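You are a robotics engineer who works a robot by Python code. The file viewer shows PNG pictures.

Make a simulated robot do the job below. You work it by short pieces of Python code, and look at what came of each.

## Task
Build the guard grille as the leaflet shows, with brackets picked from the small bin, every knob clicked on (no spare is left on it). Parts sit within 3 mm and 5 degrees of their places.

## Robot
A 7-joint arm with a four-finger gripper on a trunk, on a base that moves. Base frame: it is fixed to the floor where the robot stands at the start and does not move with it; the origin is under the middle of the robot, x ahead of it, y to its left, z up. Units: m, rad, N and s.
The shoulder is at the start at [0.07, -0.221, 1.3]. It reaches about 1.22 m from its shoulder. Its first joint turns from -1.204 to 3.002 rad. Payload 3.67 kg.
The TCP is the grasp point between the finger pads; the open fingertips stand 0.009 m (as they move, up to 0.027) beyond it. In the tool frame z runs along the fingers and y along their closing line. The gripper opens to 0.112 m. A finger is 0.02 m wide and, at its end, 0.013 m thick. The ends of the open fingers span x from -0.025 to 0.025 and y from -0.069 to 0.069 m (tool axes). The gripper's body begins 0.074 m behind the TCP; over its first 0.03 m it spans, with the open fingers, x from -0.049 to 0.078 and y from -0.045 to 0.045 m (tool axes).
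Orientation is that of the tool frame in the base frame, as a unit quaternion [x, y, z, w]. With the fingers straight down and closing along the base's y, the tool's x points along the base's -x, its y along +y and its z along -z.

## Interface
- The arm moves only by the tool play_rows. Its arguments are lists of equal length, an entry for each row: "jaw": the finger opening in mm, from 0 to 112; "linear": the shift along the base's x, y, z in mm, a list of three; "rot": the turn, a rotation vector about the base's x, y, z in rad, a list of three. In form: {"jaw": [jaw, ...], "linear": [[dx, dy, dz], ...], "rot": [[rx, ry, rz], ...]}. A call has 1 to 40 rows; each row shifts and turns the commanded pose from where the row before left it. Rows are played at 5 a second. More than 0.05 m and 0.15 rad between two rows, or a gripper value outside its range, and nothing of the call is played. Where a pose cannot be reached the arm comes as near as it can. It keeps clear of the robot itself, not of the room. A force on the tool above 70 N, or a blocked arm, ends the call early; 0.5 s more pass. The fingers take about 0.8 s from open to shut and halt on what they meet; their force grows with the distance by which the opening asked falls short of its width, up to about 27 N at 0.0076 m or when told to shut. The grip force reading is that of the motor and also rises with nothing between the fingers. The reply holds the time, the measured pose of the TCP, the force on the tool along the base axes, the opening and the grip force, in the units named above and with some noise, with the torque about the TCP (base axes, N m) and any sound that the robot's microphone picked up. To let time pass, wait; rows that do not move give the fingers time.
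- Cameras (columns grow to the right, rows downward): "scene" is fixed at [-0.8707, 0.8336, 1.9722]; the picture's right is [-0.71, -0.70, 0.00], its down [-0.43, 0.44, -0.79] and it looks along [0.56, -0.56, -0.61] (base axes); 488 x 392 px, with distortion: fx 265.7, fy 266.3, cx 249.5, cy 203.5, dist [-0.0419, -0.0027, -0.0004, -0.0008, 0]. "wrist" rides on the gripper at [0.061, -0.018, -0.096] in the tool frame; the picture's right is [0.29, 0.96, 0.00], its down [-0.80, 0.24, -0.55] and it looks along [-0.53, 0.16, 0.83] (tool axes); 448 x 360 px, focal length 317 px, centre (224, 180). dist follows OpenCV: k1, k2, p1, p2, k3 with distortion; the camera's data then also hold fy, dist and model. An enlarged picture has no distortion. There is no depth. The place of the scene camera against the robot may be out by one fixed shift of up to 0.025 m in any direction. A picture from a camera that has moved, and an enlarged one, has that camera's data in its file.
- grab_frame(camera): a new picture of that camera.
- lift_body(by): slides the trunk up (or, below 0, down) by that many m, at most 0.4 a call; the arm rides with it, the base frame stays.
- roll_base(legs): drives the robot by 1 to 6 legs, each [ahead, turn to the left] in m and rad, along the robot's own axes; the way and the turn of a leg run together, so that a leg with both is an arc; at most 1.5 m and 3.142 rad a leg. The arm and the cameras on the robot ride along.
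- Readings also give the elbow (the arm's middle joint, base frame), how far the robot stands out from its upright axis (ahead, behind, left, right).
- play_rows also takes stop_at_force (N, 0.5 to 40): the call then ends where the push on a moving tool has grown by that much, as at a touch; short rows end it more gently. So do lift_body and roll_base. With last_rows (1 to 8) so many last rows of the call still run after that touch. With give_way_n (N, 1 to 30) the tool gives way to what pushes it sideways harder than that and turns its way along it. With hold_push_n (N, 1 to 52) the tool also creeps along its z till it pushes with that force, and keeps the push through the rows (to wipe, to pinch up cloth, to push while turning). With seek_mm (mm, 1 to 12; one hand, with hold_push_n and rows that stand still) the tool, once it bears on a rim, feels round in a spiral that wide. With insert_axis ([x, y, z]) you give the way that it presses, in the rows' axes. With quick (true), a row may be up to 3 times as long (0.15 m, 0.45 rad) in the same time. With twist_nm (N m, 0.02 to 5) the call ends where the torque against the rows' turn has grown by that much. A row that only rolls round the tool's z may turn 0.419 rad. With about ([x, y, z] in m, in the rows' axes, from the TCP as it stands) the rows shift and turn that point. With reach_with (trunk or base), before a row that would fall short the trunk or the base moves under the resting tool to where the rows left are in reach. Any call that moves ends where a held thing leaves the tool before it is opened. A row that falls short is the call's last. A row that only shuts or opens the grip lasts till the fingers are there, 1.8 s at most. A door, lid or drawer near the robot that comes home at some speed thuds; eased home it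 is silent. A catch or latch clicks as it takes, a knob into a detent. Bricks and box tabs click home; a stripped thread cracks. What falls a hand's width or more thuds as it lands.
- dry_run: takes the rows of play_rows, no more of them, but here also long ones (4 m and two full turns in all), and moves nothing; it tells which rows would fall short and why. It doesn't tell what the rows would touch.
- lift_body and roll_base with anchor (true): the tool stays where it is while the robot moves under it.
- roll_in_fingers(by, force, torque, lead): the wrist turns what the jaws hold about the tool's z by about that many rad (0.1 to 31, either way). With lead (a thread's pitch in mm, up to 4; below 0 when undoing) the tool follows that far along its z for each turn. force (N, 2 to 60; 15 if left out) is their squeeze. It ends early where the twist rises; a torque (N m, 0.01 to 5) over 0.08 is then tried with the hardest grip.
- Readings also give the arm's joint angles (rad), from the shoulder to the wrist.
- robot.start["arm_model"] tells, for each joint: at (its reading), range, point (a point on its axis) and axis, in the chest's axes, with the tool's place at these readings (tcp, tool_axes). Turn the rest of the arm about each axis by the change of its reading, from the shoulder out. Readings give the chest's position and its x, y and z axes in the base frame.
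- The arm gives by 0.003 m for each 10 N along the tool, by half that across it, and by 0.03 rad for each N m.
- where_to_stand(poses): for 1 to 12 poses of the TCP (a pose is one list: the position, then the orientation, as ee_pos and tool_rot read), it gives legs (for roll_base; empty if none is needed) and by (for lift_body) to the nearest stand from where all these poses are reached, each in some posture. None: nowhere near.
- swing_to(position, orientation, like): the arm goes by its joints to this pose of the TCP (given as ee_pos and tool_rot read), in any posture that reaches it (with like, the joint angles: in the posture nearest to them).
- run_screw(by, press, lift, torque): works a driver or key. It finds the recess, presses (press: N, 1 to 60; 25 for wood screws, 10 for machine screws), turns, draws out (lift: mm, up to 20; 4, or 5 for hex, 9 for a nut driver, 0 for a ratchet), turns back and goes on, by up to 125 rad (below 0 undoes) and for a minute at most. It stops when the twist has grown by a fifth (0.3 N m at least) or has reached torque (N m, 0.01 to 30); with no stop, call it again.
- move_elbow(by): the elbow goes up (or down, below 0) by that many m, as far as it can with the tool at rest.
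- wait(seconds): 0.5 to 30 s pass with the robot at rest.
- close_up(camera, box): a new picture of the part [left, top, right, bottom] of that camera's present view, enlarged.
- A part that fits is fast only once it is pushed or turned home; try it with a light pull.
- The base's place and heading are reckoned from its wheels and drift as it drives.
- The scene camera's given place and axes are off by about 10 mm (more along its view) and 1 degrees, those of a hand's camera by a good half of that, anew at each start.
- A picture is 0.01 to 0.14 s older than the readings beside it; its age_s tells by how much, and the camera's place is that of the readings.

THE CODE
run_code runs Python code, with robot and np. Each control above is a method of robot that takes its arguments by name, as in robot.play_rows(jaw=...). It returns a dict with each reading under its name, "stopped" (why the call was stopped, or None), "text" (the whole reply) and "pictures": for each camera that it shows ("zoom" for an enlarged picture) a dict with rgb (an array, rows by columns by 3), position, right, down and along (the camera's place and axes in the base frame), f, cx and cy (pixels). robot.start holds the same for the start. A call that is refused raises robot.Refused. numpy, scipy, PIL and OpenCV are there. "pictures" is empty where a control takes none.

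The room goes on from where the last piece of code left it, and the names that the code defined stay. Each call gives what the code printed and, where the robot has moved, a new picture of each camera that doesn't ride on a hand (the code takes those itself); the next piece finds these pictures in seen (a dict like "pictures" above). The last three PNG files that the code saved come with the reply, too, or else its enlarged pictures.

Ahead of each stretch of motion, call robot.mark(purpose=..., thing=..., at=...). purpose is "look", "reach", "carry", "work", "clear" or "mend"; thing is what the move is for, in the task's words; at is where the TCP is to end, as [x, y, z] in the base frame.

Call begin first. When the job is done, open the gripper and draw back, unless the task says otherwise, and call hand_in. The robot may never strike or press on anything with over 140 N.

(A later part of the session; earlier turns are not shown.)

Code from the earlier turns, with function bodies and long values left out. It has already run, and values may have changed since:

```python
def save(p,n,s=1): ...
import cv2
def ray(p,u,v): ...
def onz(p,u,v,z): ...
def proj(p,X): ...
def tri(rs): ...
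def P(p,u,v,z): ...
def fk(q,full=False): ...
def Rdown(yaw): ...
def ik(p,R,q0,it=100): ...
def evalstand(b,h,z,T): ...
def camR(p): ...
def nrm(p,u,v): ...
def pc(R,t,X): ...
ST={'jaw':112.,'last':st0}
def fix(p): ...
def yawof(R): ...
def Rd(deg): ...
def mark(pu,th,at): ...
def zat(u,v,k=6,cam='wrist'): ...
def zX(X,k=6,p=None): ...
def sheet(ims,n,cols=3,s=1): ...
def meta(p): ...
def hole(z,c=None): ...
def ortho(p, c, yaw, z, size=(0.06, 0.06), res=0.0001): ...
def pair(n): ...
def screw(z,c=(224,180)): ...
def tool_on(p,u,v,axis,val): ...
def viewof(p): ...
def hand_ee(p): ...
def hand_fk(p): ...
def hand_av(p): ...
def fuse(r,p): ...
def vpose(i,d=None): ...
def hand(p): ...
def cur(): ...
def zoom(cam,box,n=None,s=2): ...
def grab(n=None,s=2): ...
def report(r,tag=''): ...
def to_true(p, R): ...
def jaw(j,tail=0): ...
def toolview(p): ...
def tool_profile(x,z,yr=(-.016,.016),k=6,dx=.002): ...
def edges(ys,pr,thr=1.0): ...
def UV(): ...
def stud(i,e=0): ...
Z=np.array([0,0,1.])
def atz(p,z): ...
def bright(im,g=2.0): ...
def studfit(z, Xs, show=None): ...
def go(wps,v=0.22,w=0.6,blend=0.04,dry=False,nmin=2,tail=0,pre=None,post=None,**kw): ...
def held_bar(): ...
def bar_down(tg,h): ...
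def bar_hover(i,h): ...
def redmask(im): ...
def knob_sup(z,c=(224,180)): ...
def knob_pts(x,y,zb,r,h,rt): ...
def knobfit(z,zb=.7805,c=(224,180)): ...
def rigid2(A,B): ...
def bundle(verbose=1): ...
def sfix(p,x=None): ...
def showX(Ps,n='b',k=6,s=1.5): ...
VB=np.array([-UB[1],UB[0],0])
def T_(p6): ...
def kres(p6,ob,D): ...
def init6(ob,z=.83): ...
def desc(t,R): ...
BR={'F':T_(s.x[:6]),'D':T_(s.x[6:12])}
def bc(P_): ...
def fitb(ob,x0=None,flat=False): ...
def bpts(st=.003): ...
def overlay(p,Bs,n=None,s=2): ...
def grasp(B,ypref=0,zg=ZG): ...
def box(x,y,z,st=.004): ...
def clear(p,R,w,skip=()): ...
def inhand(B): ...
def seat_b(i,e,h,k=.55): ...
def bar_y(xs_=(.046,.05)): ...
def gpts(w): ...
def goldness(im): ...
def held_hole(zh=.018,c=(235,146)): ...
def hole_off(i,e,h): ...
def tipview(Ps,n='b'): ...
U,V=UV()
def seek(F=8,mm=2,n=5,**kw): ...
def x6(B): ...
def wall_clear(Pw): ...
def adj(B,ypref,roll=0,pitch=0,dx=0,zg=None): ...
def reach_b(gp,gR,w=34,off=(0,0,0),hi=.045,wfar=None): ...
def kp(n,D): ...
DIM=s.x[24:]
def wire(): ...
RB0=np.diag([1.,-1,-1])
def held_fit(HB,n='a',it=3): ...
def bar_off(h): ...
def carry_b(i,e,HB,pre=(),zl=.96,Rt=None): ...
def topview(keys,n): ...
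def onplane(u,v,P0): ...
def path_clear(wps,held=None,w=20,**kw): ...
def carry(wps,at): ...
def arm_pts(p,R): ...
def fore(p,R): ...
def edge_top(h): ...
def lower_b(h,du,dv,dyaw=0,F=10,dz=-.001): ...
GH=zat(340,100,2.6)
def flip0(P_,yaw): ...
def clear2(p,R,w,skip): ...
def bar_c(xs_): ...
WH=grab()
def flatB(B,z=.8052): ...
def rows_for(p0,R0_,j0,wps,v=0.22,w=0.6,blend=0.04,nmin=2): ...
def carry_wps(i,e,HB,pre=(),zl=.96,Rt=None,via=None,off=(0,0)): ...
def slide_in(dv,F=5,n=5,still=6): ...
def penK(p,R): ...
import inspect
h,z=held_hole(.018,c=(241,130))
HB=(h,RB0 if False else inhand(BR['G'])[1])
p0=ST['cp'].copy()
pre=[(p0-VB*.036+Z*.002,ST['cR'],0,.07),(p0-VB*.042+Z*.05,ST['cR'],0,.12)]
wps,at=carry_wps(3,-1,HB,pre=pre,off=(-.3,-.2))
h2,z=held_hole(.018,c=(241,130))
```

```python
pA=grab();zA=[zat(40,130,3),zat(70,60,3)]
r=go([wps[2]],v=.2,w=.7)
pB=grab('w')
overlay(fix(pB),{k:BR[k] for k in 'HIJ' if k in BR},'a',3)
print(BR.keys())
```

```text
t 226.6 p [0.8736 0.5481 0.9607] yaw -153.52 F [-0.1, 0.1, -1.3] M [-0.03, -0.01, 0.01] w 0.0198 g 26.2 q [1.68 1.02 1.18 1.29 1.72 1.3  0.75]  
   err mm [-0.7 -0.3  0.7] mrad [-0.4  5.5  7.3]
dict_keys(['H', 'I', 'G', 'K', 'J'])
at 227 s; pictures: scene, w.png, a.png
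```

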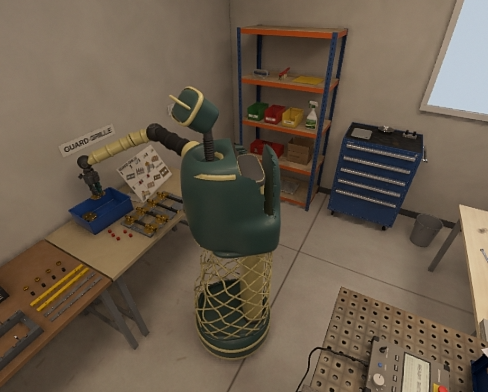

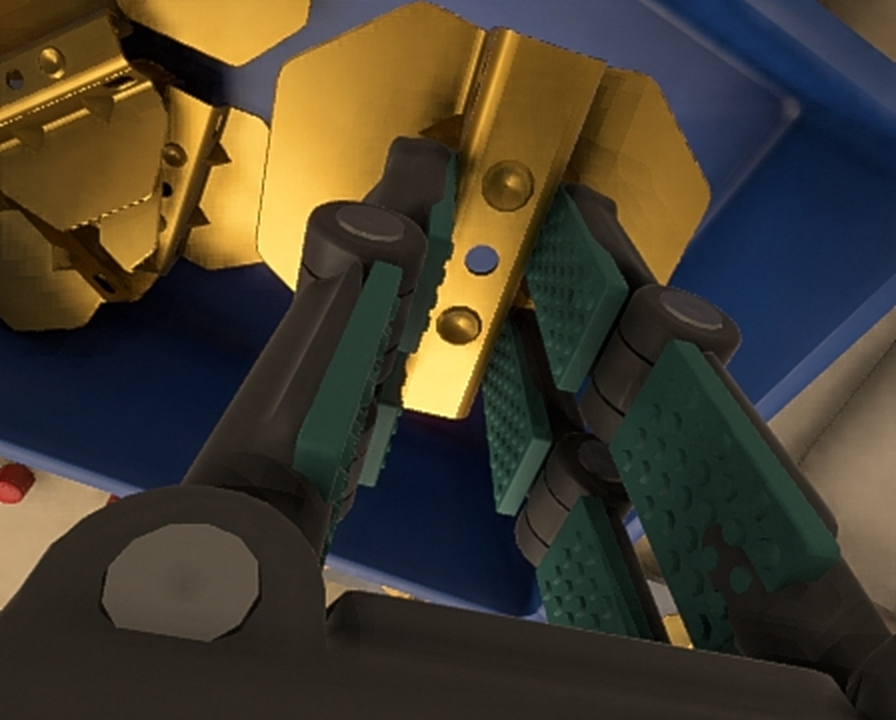

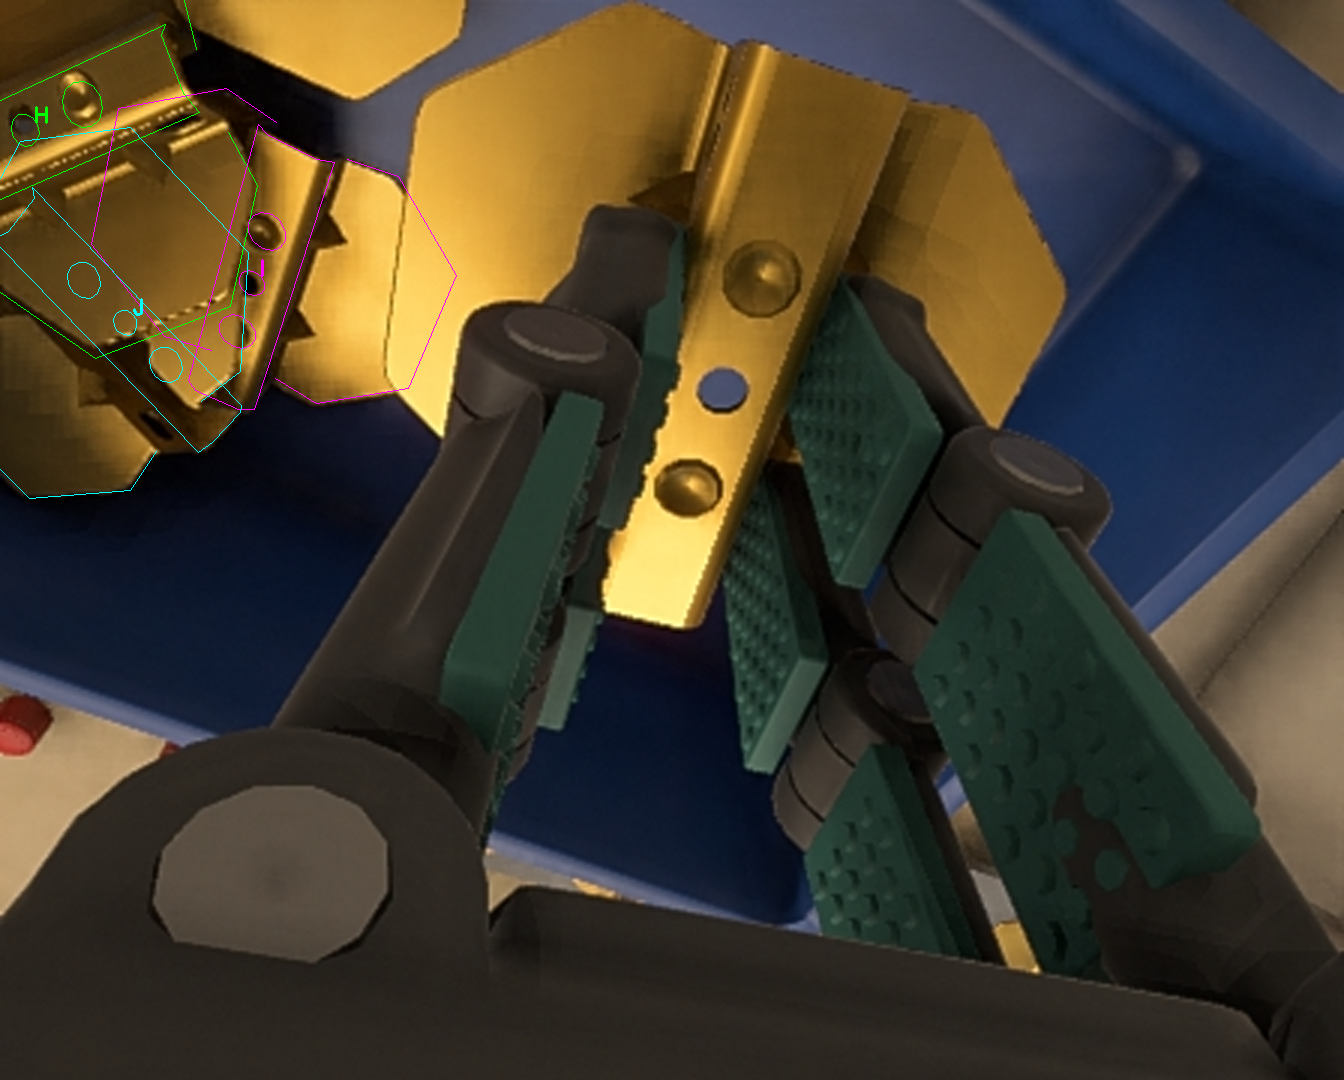

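```python
zB=[zat(45,50,4),zat(60,110,4)];pB_=pB
wps,at=carry_wps(3,-1,HB,pre=[(ST['cp'],ST['cR'],0)],off=(-.3,-.2))
wps=wps[2:]
r=go(wps,v=.2,w=.7,blend=.03,tail=1)
h,z=held_hole(.018,c=(241,130));print(h)
hole_off(3,-1,h);bar_c([-.06,-.07,-.08,-.09]);bar_off(h)
p=grab('w');save(z,'b',1)
```

```text
t 231.2 p [0.5147 0.2016 0.8544] yaw -162.05 F [0.4, -0.3, -1.9] M [0.02, -0.03, 0.0] w 0.0198 g 27.3 q [1.65 1.79 0.88 2.4  1.08 1.19 1.38]  
   err mm [ 0.5 -0.6  0.2] mrad [ 0.8 -0.3  4.7]
[ 0.0078 -0.0003  0.018 ]
true off U,V 0.0 -0.8  cmd off -0.2 -0.2 yaw 0.27
bar centre [(-0.06, -7.23), (-0.07, None), (-0.08, None), (-0.09, None)]
[(np.float64(0.052), [(-8.9, -1.8), (6.6, 4.3), (6.85, -6.3), (7.6, 1.8), (9.0, 1.6)]), (-0.08, [(-9.25, 2.6), (-8.85, -5.9)]), (-0.1, [(6.75, 4.6)])]
at 231 s; pictures: scene, w.png, b.png
```

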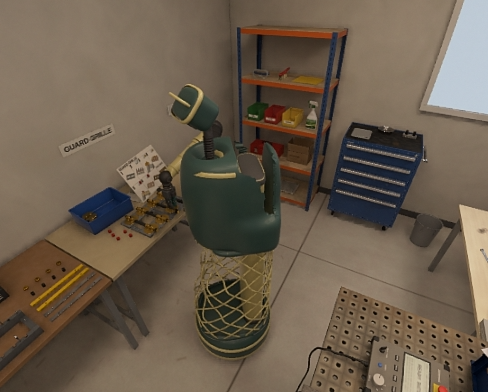

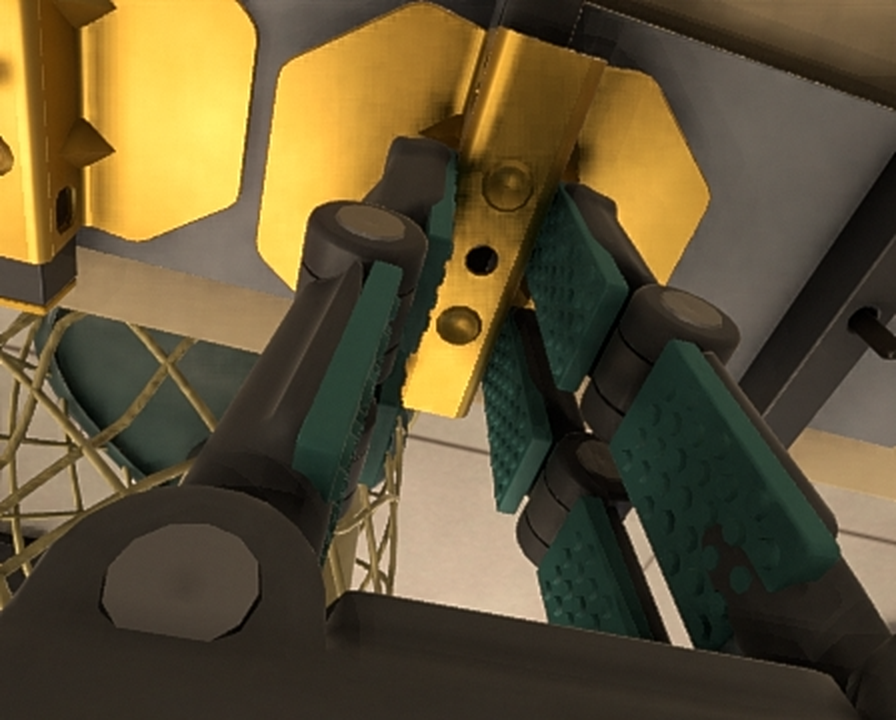

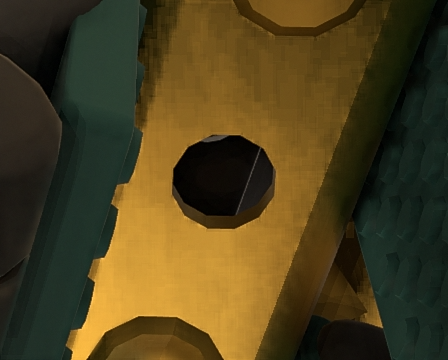

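```python
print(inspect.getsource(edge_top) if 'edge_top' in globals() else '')
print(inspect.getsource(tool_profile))
bar_c([.046,.049,.052,.055,.058])
t,R=cur()
zs=tipview([atz(stud(3,-1),.8274), atz(stud(3,-1)+U*.05,.8109)],'b')
```

```text
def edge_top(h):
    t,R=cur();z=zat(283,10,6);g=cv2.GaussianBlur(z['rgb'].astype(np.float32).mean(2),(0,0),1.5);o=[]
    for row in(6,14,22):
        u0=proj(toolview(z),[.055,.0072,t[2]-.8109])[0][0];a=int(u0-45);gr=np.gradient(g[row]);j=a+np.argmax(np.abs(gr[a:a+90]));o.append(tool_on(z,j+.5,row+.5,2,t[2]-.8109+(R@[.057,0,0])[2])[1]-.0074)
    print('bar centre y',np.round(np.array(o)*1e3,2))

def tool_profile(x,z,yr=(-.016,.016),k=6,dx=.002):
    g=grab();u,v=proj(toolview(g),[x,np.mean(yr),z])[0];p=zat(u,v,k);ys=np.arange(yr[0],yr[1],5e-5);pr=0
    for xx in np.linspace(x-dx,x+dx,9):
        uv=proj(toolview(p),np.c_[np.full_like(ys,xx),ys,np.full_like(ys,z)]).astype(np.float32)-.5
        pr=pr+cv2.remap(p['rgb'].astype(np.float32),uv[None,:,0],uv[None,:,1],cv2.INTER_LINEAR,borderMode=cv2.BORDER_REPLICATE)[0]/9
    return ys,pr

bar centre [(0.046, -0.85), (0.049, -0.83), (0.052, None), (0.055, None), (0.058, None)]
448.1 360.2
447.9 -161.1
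at 231 s; pictures: b.png
```

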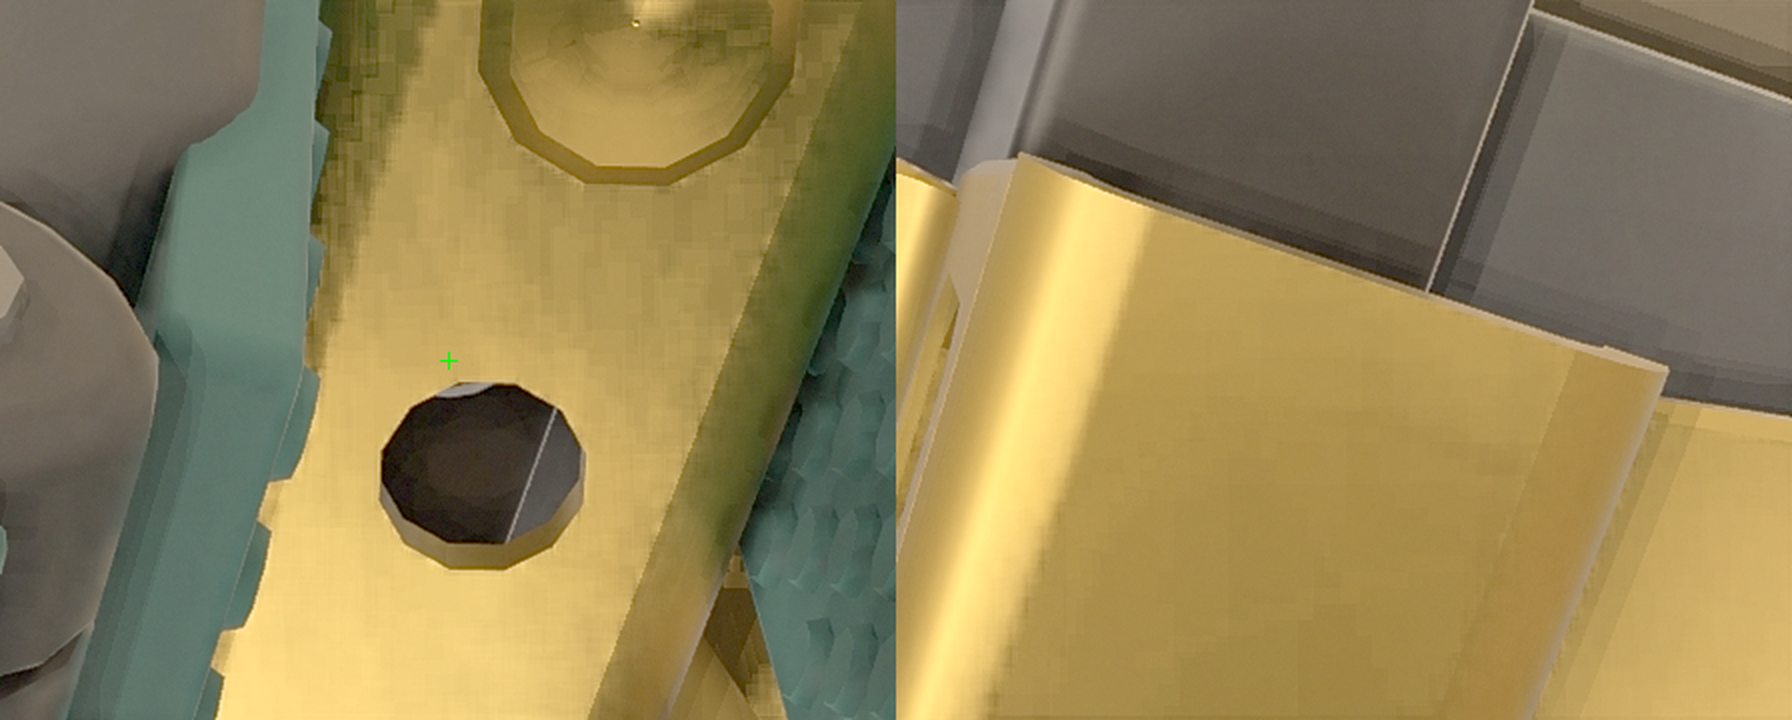

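```python
ok=lower_b(h,0,.55);print(ok)
p=grab('w')
```

```text
t 232.6 p [0.5128 0.2035 0.8519] yaw -162.08 F [-1.1, 0.7, -1.0] M [0.0, 0.01, -0.01] w 0.0198 g 26.3 q [1.66 1.78 0.87 2.4  1.08 1.19 1.39] STOP stopped in row 4: the force on the tool changed by as much as was asked; the commanded pose now lies on the row's line, as far along as the tool got ["stopped in row 4: the force on the tool changed by as much as was asked; the commanded pose now lies on the row's line, as far along as the tool got"]
   err mm [-1.4  0.8 19.8] mrad [ 0.8 -0.5  4.2]
seat expected 0.8356 got 0.8519
False
at 233 s; pictures: scene, w.png
```

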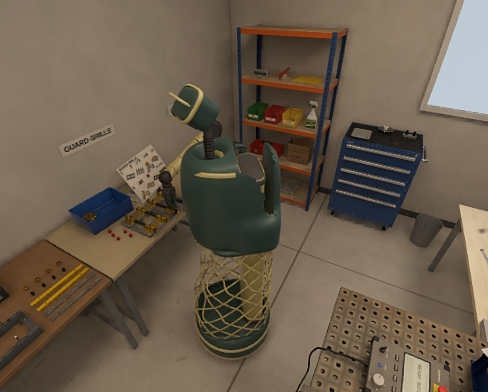

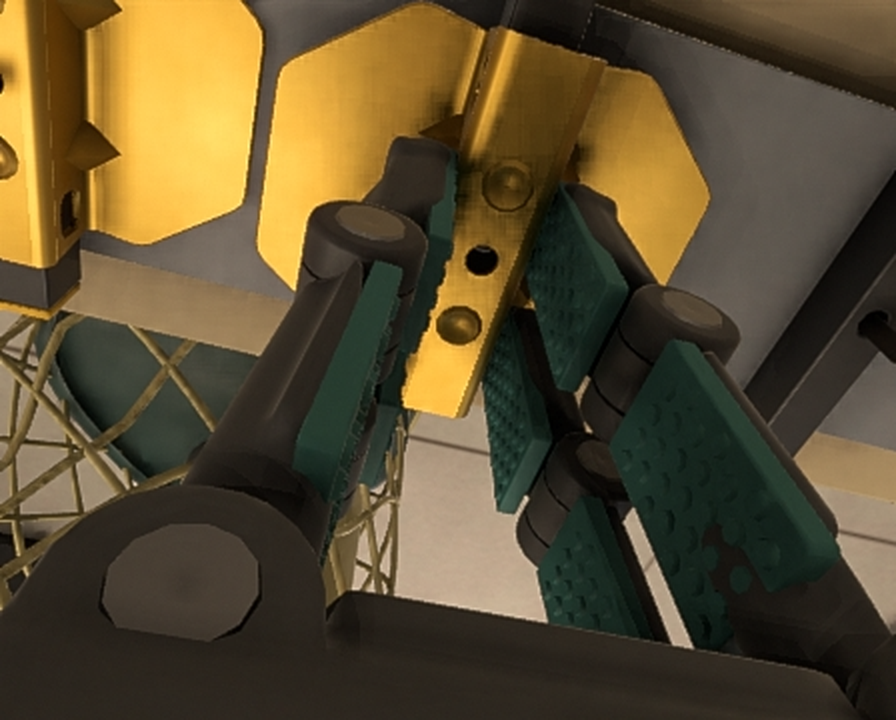

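```python
hole_off(3,-1,h);bar_c([.044,.046,.048,.050]);bar_off(h)
h,z=held_hole(.018,c=(241,130));print(h)
zs=tipview([atz(stud(3,-1),.8274), atz(stud(3,-1)+U*.04,.8109)],'b')
```

```text
true off U,V -1.3 1.6  cmd off -0.2 0.3 yaw 0.24
bar centre [(0.044, None), (0.046, None), (0.048, 0.85), (0.05, 0.88)]
[(np.float64(0.052), [(-8.5, 2.5), (-6.95, -1.8), (-5.7, -1.6), (8.25, 3.9), (8.5, -6.2), (9.3, 1.9)]), (-0.08, [(-9.45, 2.5), (-9.1, -5.4)]), (-0.1, [(7.35, 5.5)])]
[ 0.0078 -0.0003  0.018 ]
448.2 360.0
447.7 165.5
at 233 s; pictures: b.png
```

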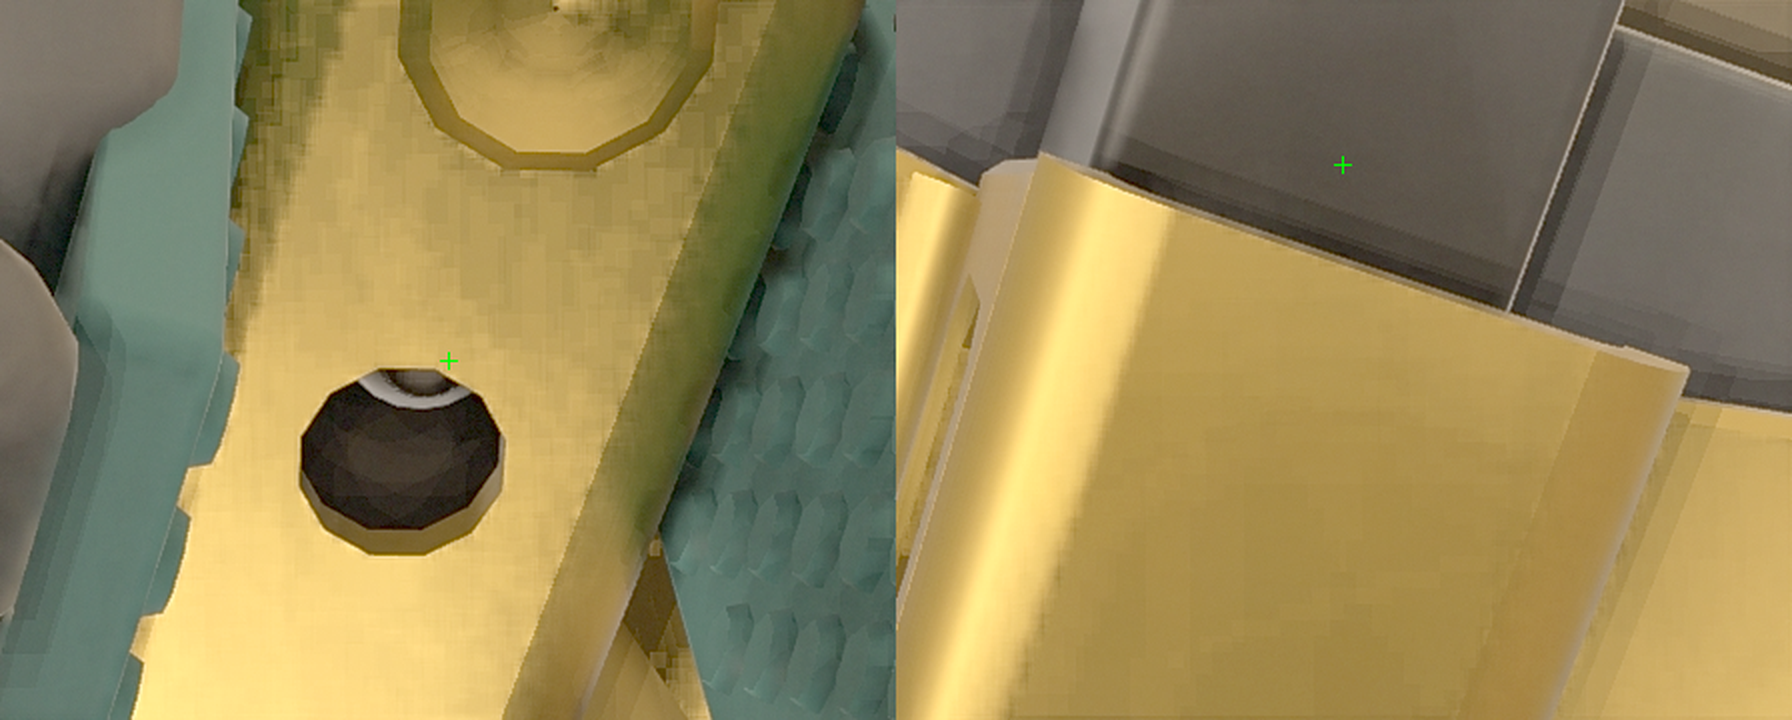

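```python
r=slide_in(-1.5,F=3,n=4,still=2)
hole_off(3,-1,h);bar_c([.044,.046,.048,.050])
```

```text
t 234.1 p [0.5144 0.2021 0.8488] yaw -162.08 F [0.6, -0.8, -2.0] M [0.01, -0.01, 0.0] w 0.0198 g 26.5 q [1.65 1.78 0.87 2.4  1.07 1.18 1.39]  ['mean force: [-0.4, 0.9, -0.94]']
true off U,V -0.1 -0.3  cmd off -0.2 -1.2 yaw 0.24
bar centre [(0.044, None), (0.046, None), (0.048, -0.05), (0.05, -0.08)]
at 234 s; pictures: scene, 658_zoom.png, 660_zoom.png, 662_zoom.png
```

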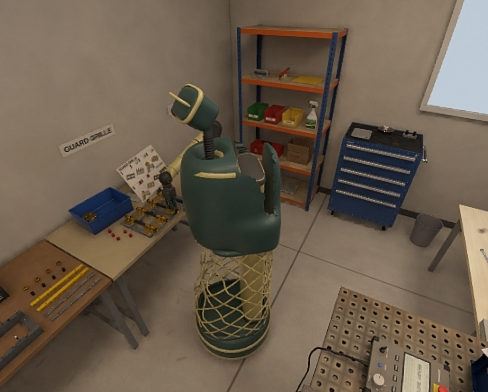

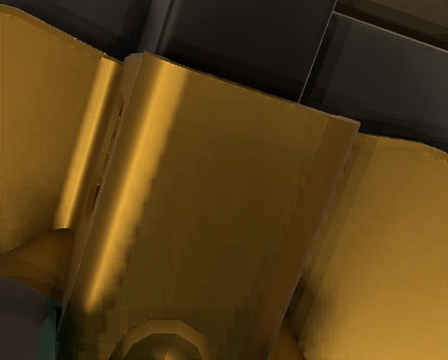

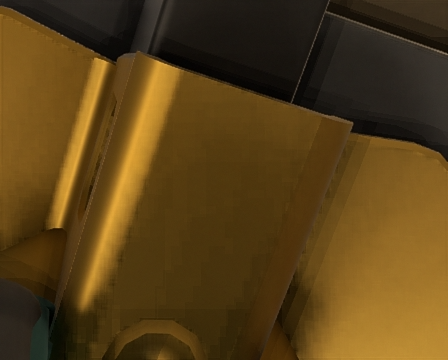

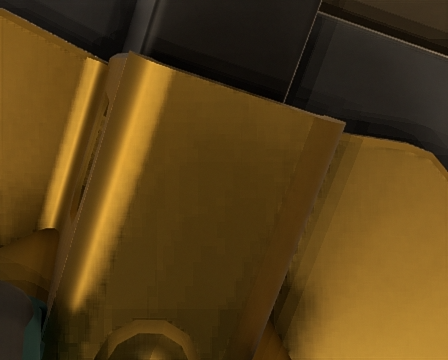

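```python
ok=lower_b(h,0,.6);print(ok)
p=grab('w')
```

```text
t 235.7 p [0.5148 0.2021 0.834 ] yaw -162.10 F [4.3, -0.5, 3.9] M [0.06, 0.04, 0.03] w 0.0198 g 26.6 q [1.64 1.75 0.84 2.38 1.05 1.14 1.4 ]  
   err mm [0.4 0.3 1.9] mrad [ 2.9 -0.1  3.8]
seat expected 0.8356 got 0.834
True
at 236 s; pictures: scene, w.png
```

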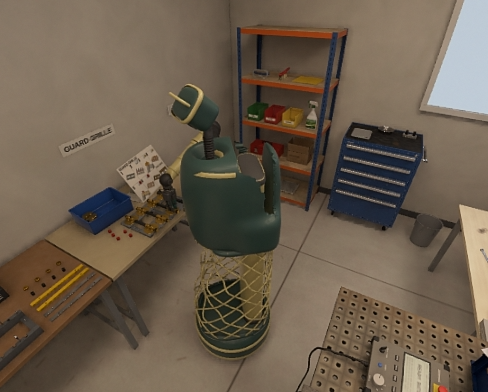

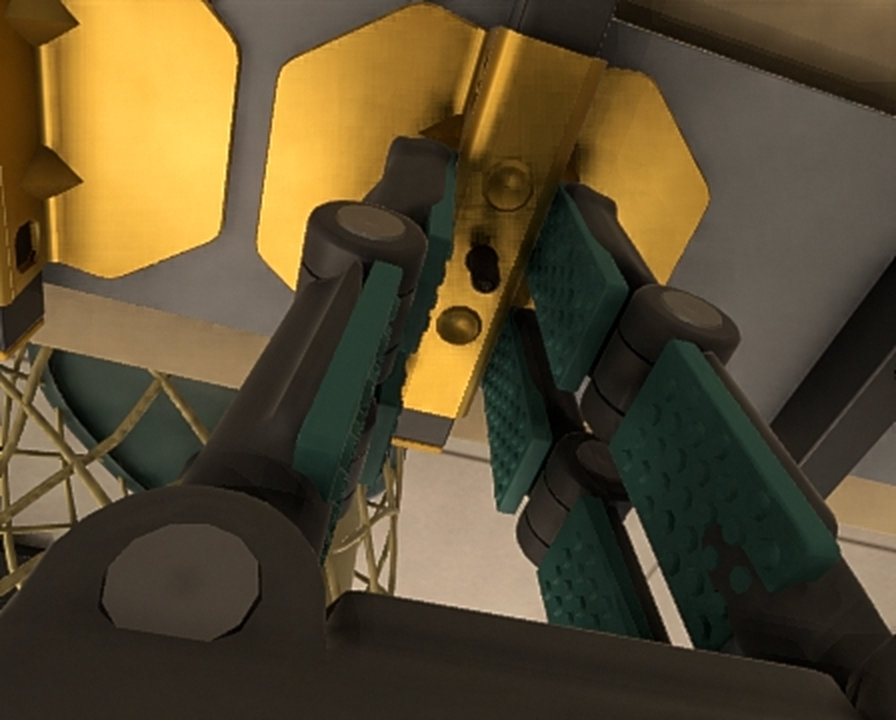

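```python
ims=[overlay(fix(z),{k:BR[k] for k in 'HIJ'},None,2) for z in zB+zA]
sheet(ims,'a',2,1)
print(DIM)
for k in 'HIJK': print(k,desc(*BR[k]),bc(BR[k][0]))
```

```text
[0.0402 0.0099 0.0192 0.0479 0.0207 0.0237 0.016  0.016  0.0181 0.0106 0.0035 0.0393]
H p [0.7815 0.6727 0.8256] yaw 152.6 tilt 23.7 n [0.1939 0.3525 0.9155] [-0.0179  0.1114  0.8256]
I p [0.7724 0.6185 0.8044] yaw -165.6 tilt 0.2 n [-0.0013 -0.0033  1.    ] [-0.0399  0.0611  0.8044]
J p [0.7362 0.6394 0.8019] yaw 88.8 tilt 157.0 n [-0.2085 -0.3303 -0.9205] [-0.0699  0.0902  0.8019]
K p [0.8637 0.6894 0.8013] yaw 99.2 tilt 159.1 n [ 0.1581 -0.3204 -0.934 ] [0.0659 0.1076 0.8013]
at 236 s; pictures: a.png
```

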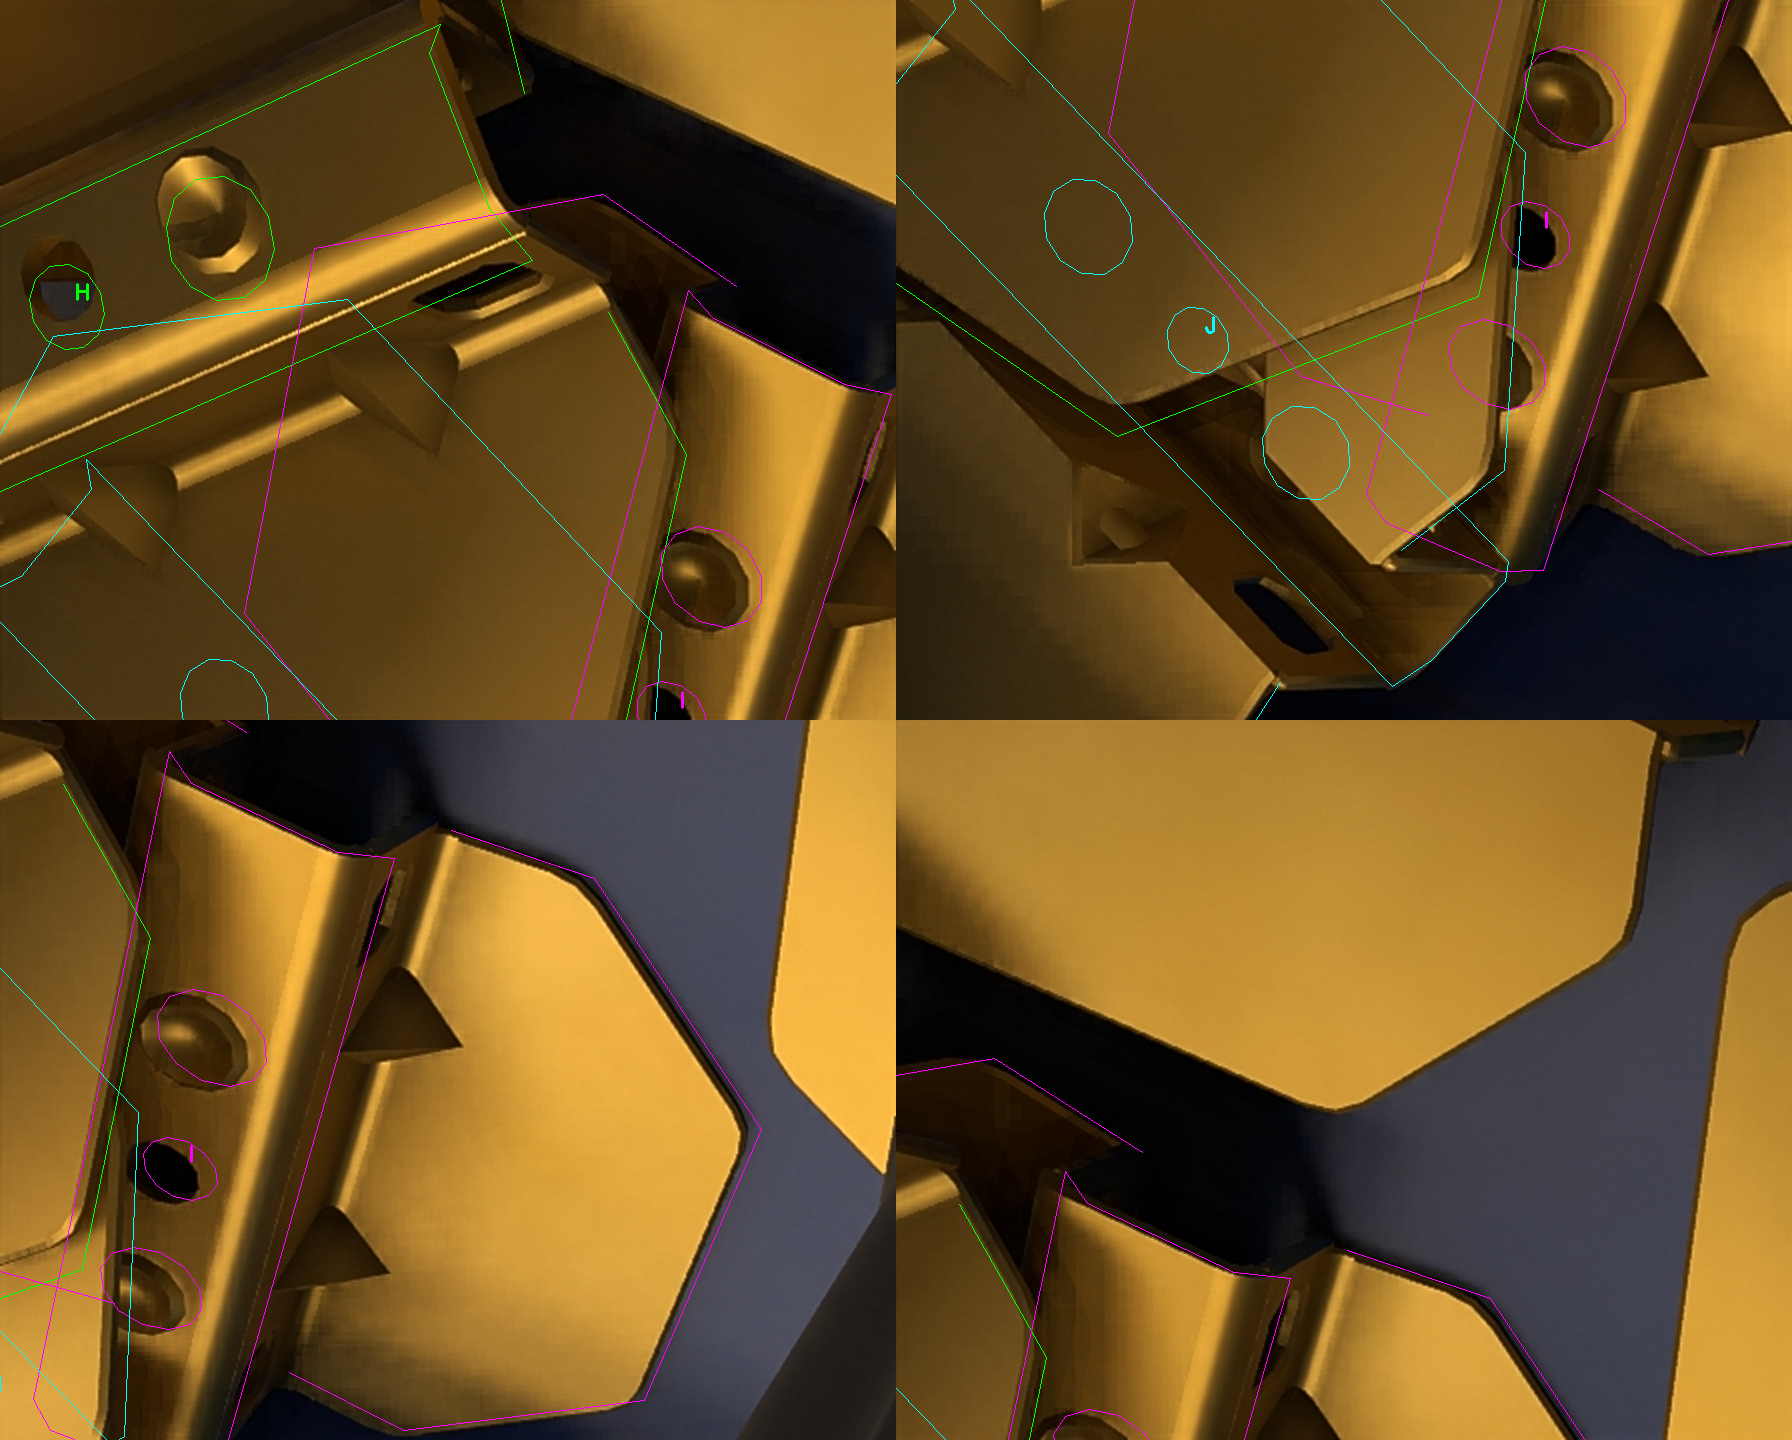

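```python
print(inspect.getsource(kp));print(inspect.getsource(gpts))
for z in zB:
    print({n:np.round(proj(fix(z),BR['H'][1]@kp(n,DIM)+BR['H'][0])[0]*2).tolist() for n in ['h','d+','d-','o++','o+-','o-+','o--','c++','c+-','c-+','c--','g++','g+-','g-+','g--','u++','u+-','u-+','u--','w++','w+-','w-+','w--','t++','t+-','t-+','t--']})
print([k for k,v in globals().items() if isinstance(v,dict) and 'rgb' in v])
```

```text
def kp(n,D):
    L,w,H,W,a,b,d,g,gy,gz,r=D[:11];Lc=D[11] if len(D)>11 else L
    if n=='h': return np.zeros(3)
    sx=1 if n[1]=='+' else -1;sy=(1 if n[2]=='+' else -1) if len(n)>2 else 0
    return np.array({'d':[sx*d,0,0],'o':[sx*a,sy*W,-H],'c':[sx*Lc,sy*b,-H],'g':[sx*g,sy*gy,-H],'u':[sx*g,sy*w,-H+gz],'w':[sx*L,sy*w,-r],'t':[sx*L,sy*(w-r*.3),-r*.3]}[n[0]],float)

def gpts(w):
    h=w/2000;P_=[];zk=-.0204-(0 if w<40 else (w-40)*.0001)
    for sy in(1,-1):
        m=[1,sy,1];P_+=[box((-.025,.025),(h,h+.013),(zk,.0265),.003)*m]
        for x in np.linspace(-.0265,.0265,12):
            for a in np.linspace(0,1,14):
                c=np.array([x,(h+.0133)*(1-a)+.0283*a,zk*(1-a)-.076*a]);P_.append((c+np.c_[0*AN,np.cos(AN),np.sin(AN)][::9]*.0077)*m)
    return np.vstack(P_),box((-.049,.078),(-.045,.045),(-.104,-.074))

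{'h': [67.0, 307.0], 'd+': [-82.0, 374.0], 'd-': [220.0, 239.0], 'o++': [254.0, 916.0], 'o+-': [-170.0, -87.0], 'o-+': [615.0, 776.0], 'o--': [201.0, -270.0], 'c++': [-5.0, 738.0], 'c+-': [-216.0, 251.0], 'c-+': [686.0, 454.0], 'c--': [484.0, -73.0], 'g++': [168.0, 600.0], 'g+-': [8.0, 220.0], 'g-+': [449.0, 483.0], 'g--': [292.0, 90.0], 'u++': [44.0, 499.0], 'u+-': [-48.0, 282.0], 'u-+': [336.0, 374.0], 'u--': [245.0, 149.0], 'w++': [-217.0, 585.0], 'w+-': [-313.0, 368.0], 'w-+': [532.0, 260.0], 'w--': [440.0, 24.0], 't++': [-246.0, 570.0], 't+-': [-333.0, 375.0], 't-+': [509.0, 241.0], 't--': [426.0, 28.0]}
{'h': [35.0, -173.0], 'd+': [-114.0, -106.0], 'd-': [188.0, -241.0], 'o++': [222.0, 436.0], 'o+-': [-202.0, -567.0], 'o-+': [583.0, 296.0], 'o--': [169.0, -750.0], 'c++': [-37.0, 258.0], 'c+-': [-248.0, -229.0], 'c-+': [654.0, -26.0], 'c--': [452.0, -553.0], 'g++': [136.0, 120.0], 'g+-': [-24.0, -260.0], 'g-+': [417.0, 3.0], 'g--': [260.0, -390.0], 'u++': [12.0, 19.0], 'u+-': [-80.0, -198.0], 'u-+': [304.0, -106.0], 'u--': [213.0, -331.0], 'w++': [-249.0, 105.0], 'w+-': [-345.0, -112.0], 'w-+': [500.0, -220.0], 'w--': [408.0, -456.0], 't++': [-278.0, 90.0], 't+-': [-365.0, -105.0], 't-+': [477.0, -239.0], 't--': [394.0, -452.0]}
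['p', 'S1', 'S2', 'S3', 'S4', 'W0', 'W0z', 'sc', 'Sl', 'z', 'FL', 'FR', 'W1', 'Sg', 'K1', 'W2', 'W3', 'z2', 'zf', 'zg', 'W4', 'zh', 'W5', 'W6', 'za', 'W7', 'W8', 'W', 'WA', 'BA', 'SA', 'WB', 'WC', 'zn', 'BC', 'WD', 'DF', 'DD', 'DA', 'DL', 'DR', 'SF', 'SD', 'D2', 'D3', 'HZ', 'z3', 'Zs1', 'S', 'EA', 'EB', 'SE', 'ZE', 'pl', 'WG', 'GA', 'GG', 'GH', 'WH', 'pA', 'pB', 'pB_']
at 236 s; pictures: none, as the robot has not moved
```

```python
ims=[]
for n in ['WG','GA','GG','GH','WH','EA']:
    q=globals()[n];im=overlay(fix(q),{k:BR[k] for k in 'H'},None,2);cv2.putText(im,n,(10,700),0,1,(255,255,255),2);ims.append(im);print(n,fix(q)['position'],q['f'])
sheet(ims,'a',2,1)
```

```text
WG [0.7019 0.4969 1.1025] 316.9
GA [0.7019 0.4969 1.1025] 823.6
GG [0.7019 0.4969 1.1025] 887.3
GH [0.7019 0.4969 1.1025] 823.6
WH [0.8501 0.498  1.0483] 316.9
EA [0.9117 0.5514 0.9973] 1267.8
at 236 s; pictures: none, as the robot has not moved
```

View /tmp/a.png

```text
The path /tmp/a.png does not exist. Please provide a valid path.
```

```python
import os; print(os.getcwd())
sheet(ims[:4],'c',2,1)
```

```text
/workdir/runs/start0
at 236 s; pictures: c.png
```

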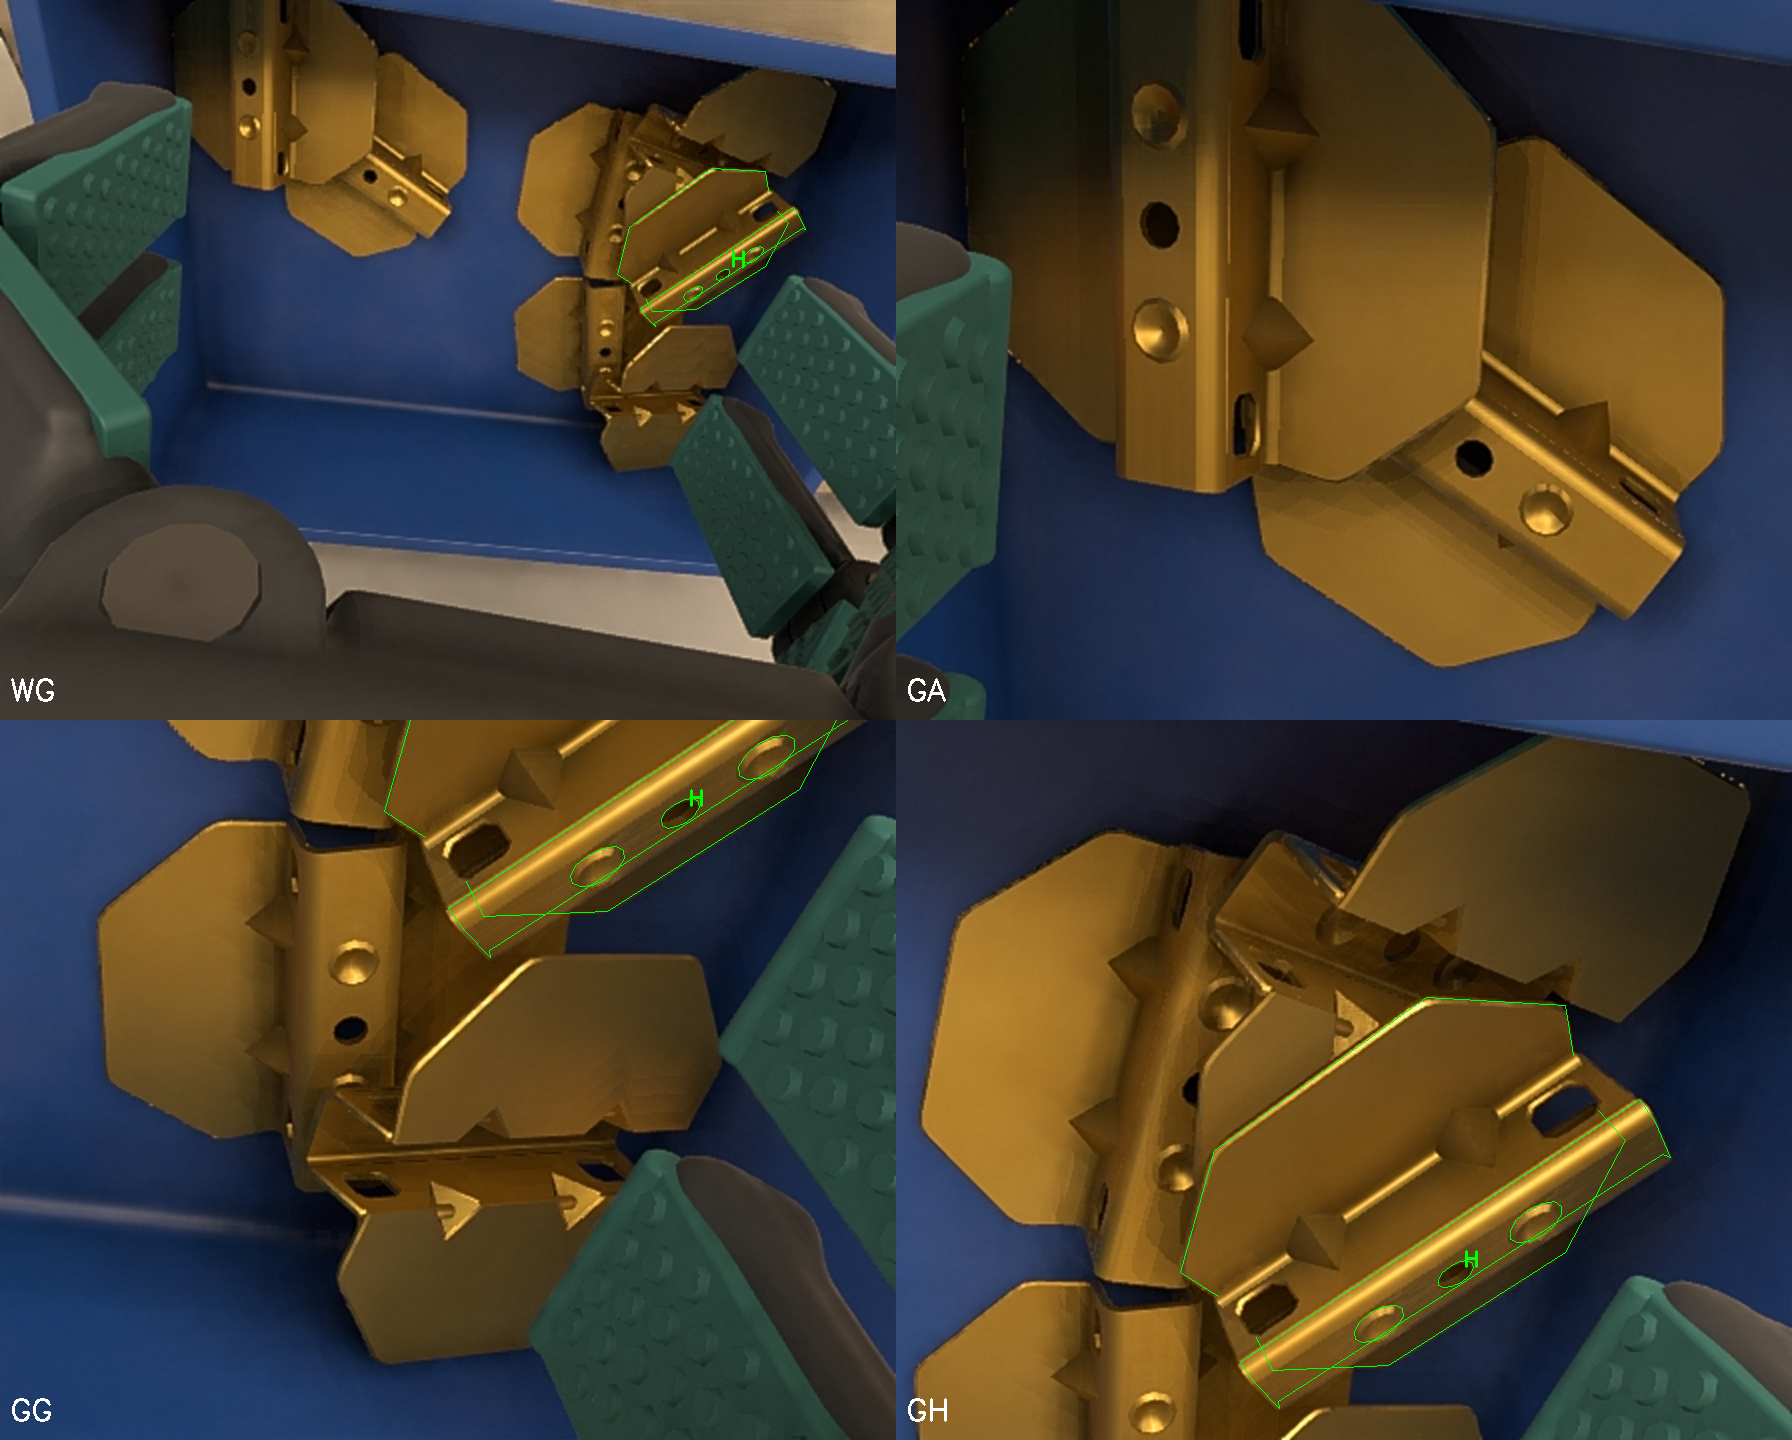

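```python
B0=BR['H']
o1={n:proj(fix(GH),B0[1]@kp(n,DIM)+B0[0])[0]*3 for n in ['h','d+','d-','o++','o-+','c++','c-+','w++','w-+','t+-','t--']}
o2={'h':np.array([57,277])*1.5,'d-':np.array([208,210])*1.5,'c-+':np.array([675,425])*1.5,'g-+':np.array([438,456])*1.5,'g++':np.array([158,572])*1.5}
o3={'o++':np.array([1112-896,410])*1.5,'o-+':np.array([1470-896,268])*1.5}
B=fitb([(fix(GH),3,o1),(fix(zB[0]),3,o2),(fix(zB[1]),3,o3)],x6(B0),False)
BR['H']=B
BR.pop('G',None);Kold=BR.pop('K')
ims=[overlay(fix(z),{'H':B},None,2) for z in zB+[GH,WH]];sheet(ims,'c',2,1)
for dx in (0,.01,.015,.02,.025):
    for roll in (0,4,8,12):
        for pitch in (0,):
            for sg in (1,-1):
                if roll==0 and sg<0: continue
                p_,R_=adj(B,153,roll*sg,pitch,dx)
                print(dx,roll*sg,pitch,clear2(p_,R_,27,('H',)),end=' | ')
        print()
```

```text
p [0.7819 0.6749 0.8232] yaw 152.7 tilt 23.5 n [0.1864 0.3517 0.9174] res 1.03 max 3.1 bin [-0.017   0.1134  0.8232] zmin 0.7858
0 0 0 (-18, 3, {}) | 
0 4 0 (-15, 8, {}) | 0 -4 0 (-21, -3, {}) | 
0 8 0 (-11, 13, {}) | 0 -8 0 (-24, -9, {}) | 
0 12 0 (-8, 18, {}) | 0 -12 0 (-27, -15, {}) | 
0.01 0 0 (-13, 3, {}) | 
0.01 4 0 (-9, 8, {}) | 0.01 -4 0 (-16, -3, {}) | 
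0.01 8 0 (-6, 13, {}) | 0.01 -8 0 (-20, -9, {}) | 
0.01 12 0 (-3, 18, {}) | 0.01 -12 0 (-22, -15, {}) | 
0.015 0 0 (-10, 3, {}) | 
0.015 4 0 (-7, 8, {}) | 0.015 -4 0 (-13, -3, {}) | 
0.015 8 0 (-3, 13, {}) | 0.015 -8 0 (-17, -9, {}) | 
0.015 12 0 (1, 18, {}) | 0.015 -12 0 (-21, -15, {}) | 
0.02 0 0 (-7, 3, {}) | 
0.02 4 0 (-4, 8, {}) | 0.02 -4 0 (-12, -3, {}) | 
0.02 8 0 (0, 13, {}) | 0.02 -8 0 (-15, -9, {}) | 
0.02 12 0 (3, 18, {}) | 0.02 -12 0 (-19, -15, {}) | 
0.025 0 0 (-5, 3, {}) | 
0.025 4 0 (-1, 8, {}) | 0.025 -4 0 (-8, -3, {}) | 
0.025 8 0 (2, 13, {}) | 0.025 -8 0 (-13, -9, {}) | 
0.025 12 0 (7, 18, {}) | 0.025 -12 0 (-16, -15, {}) |
at 236 s; pictures: c.png
```

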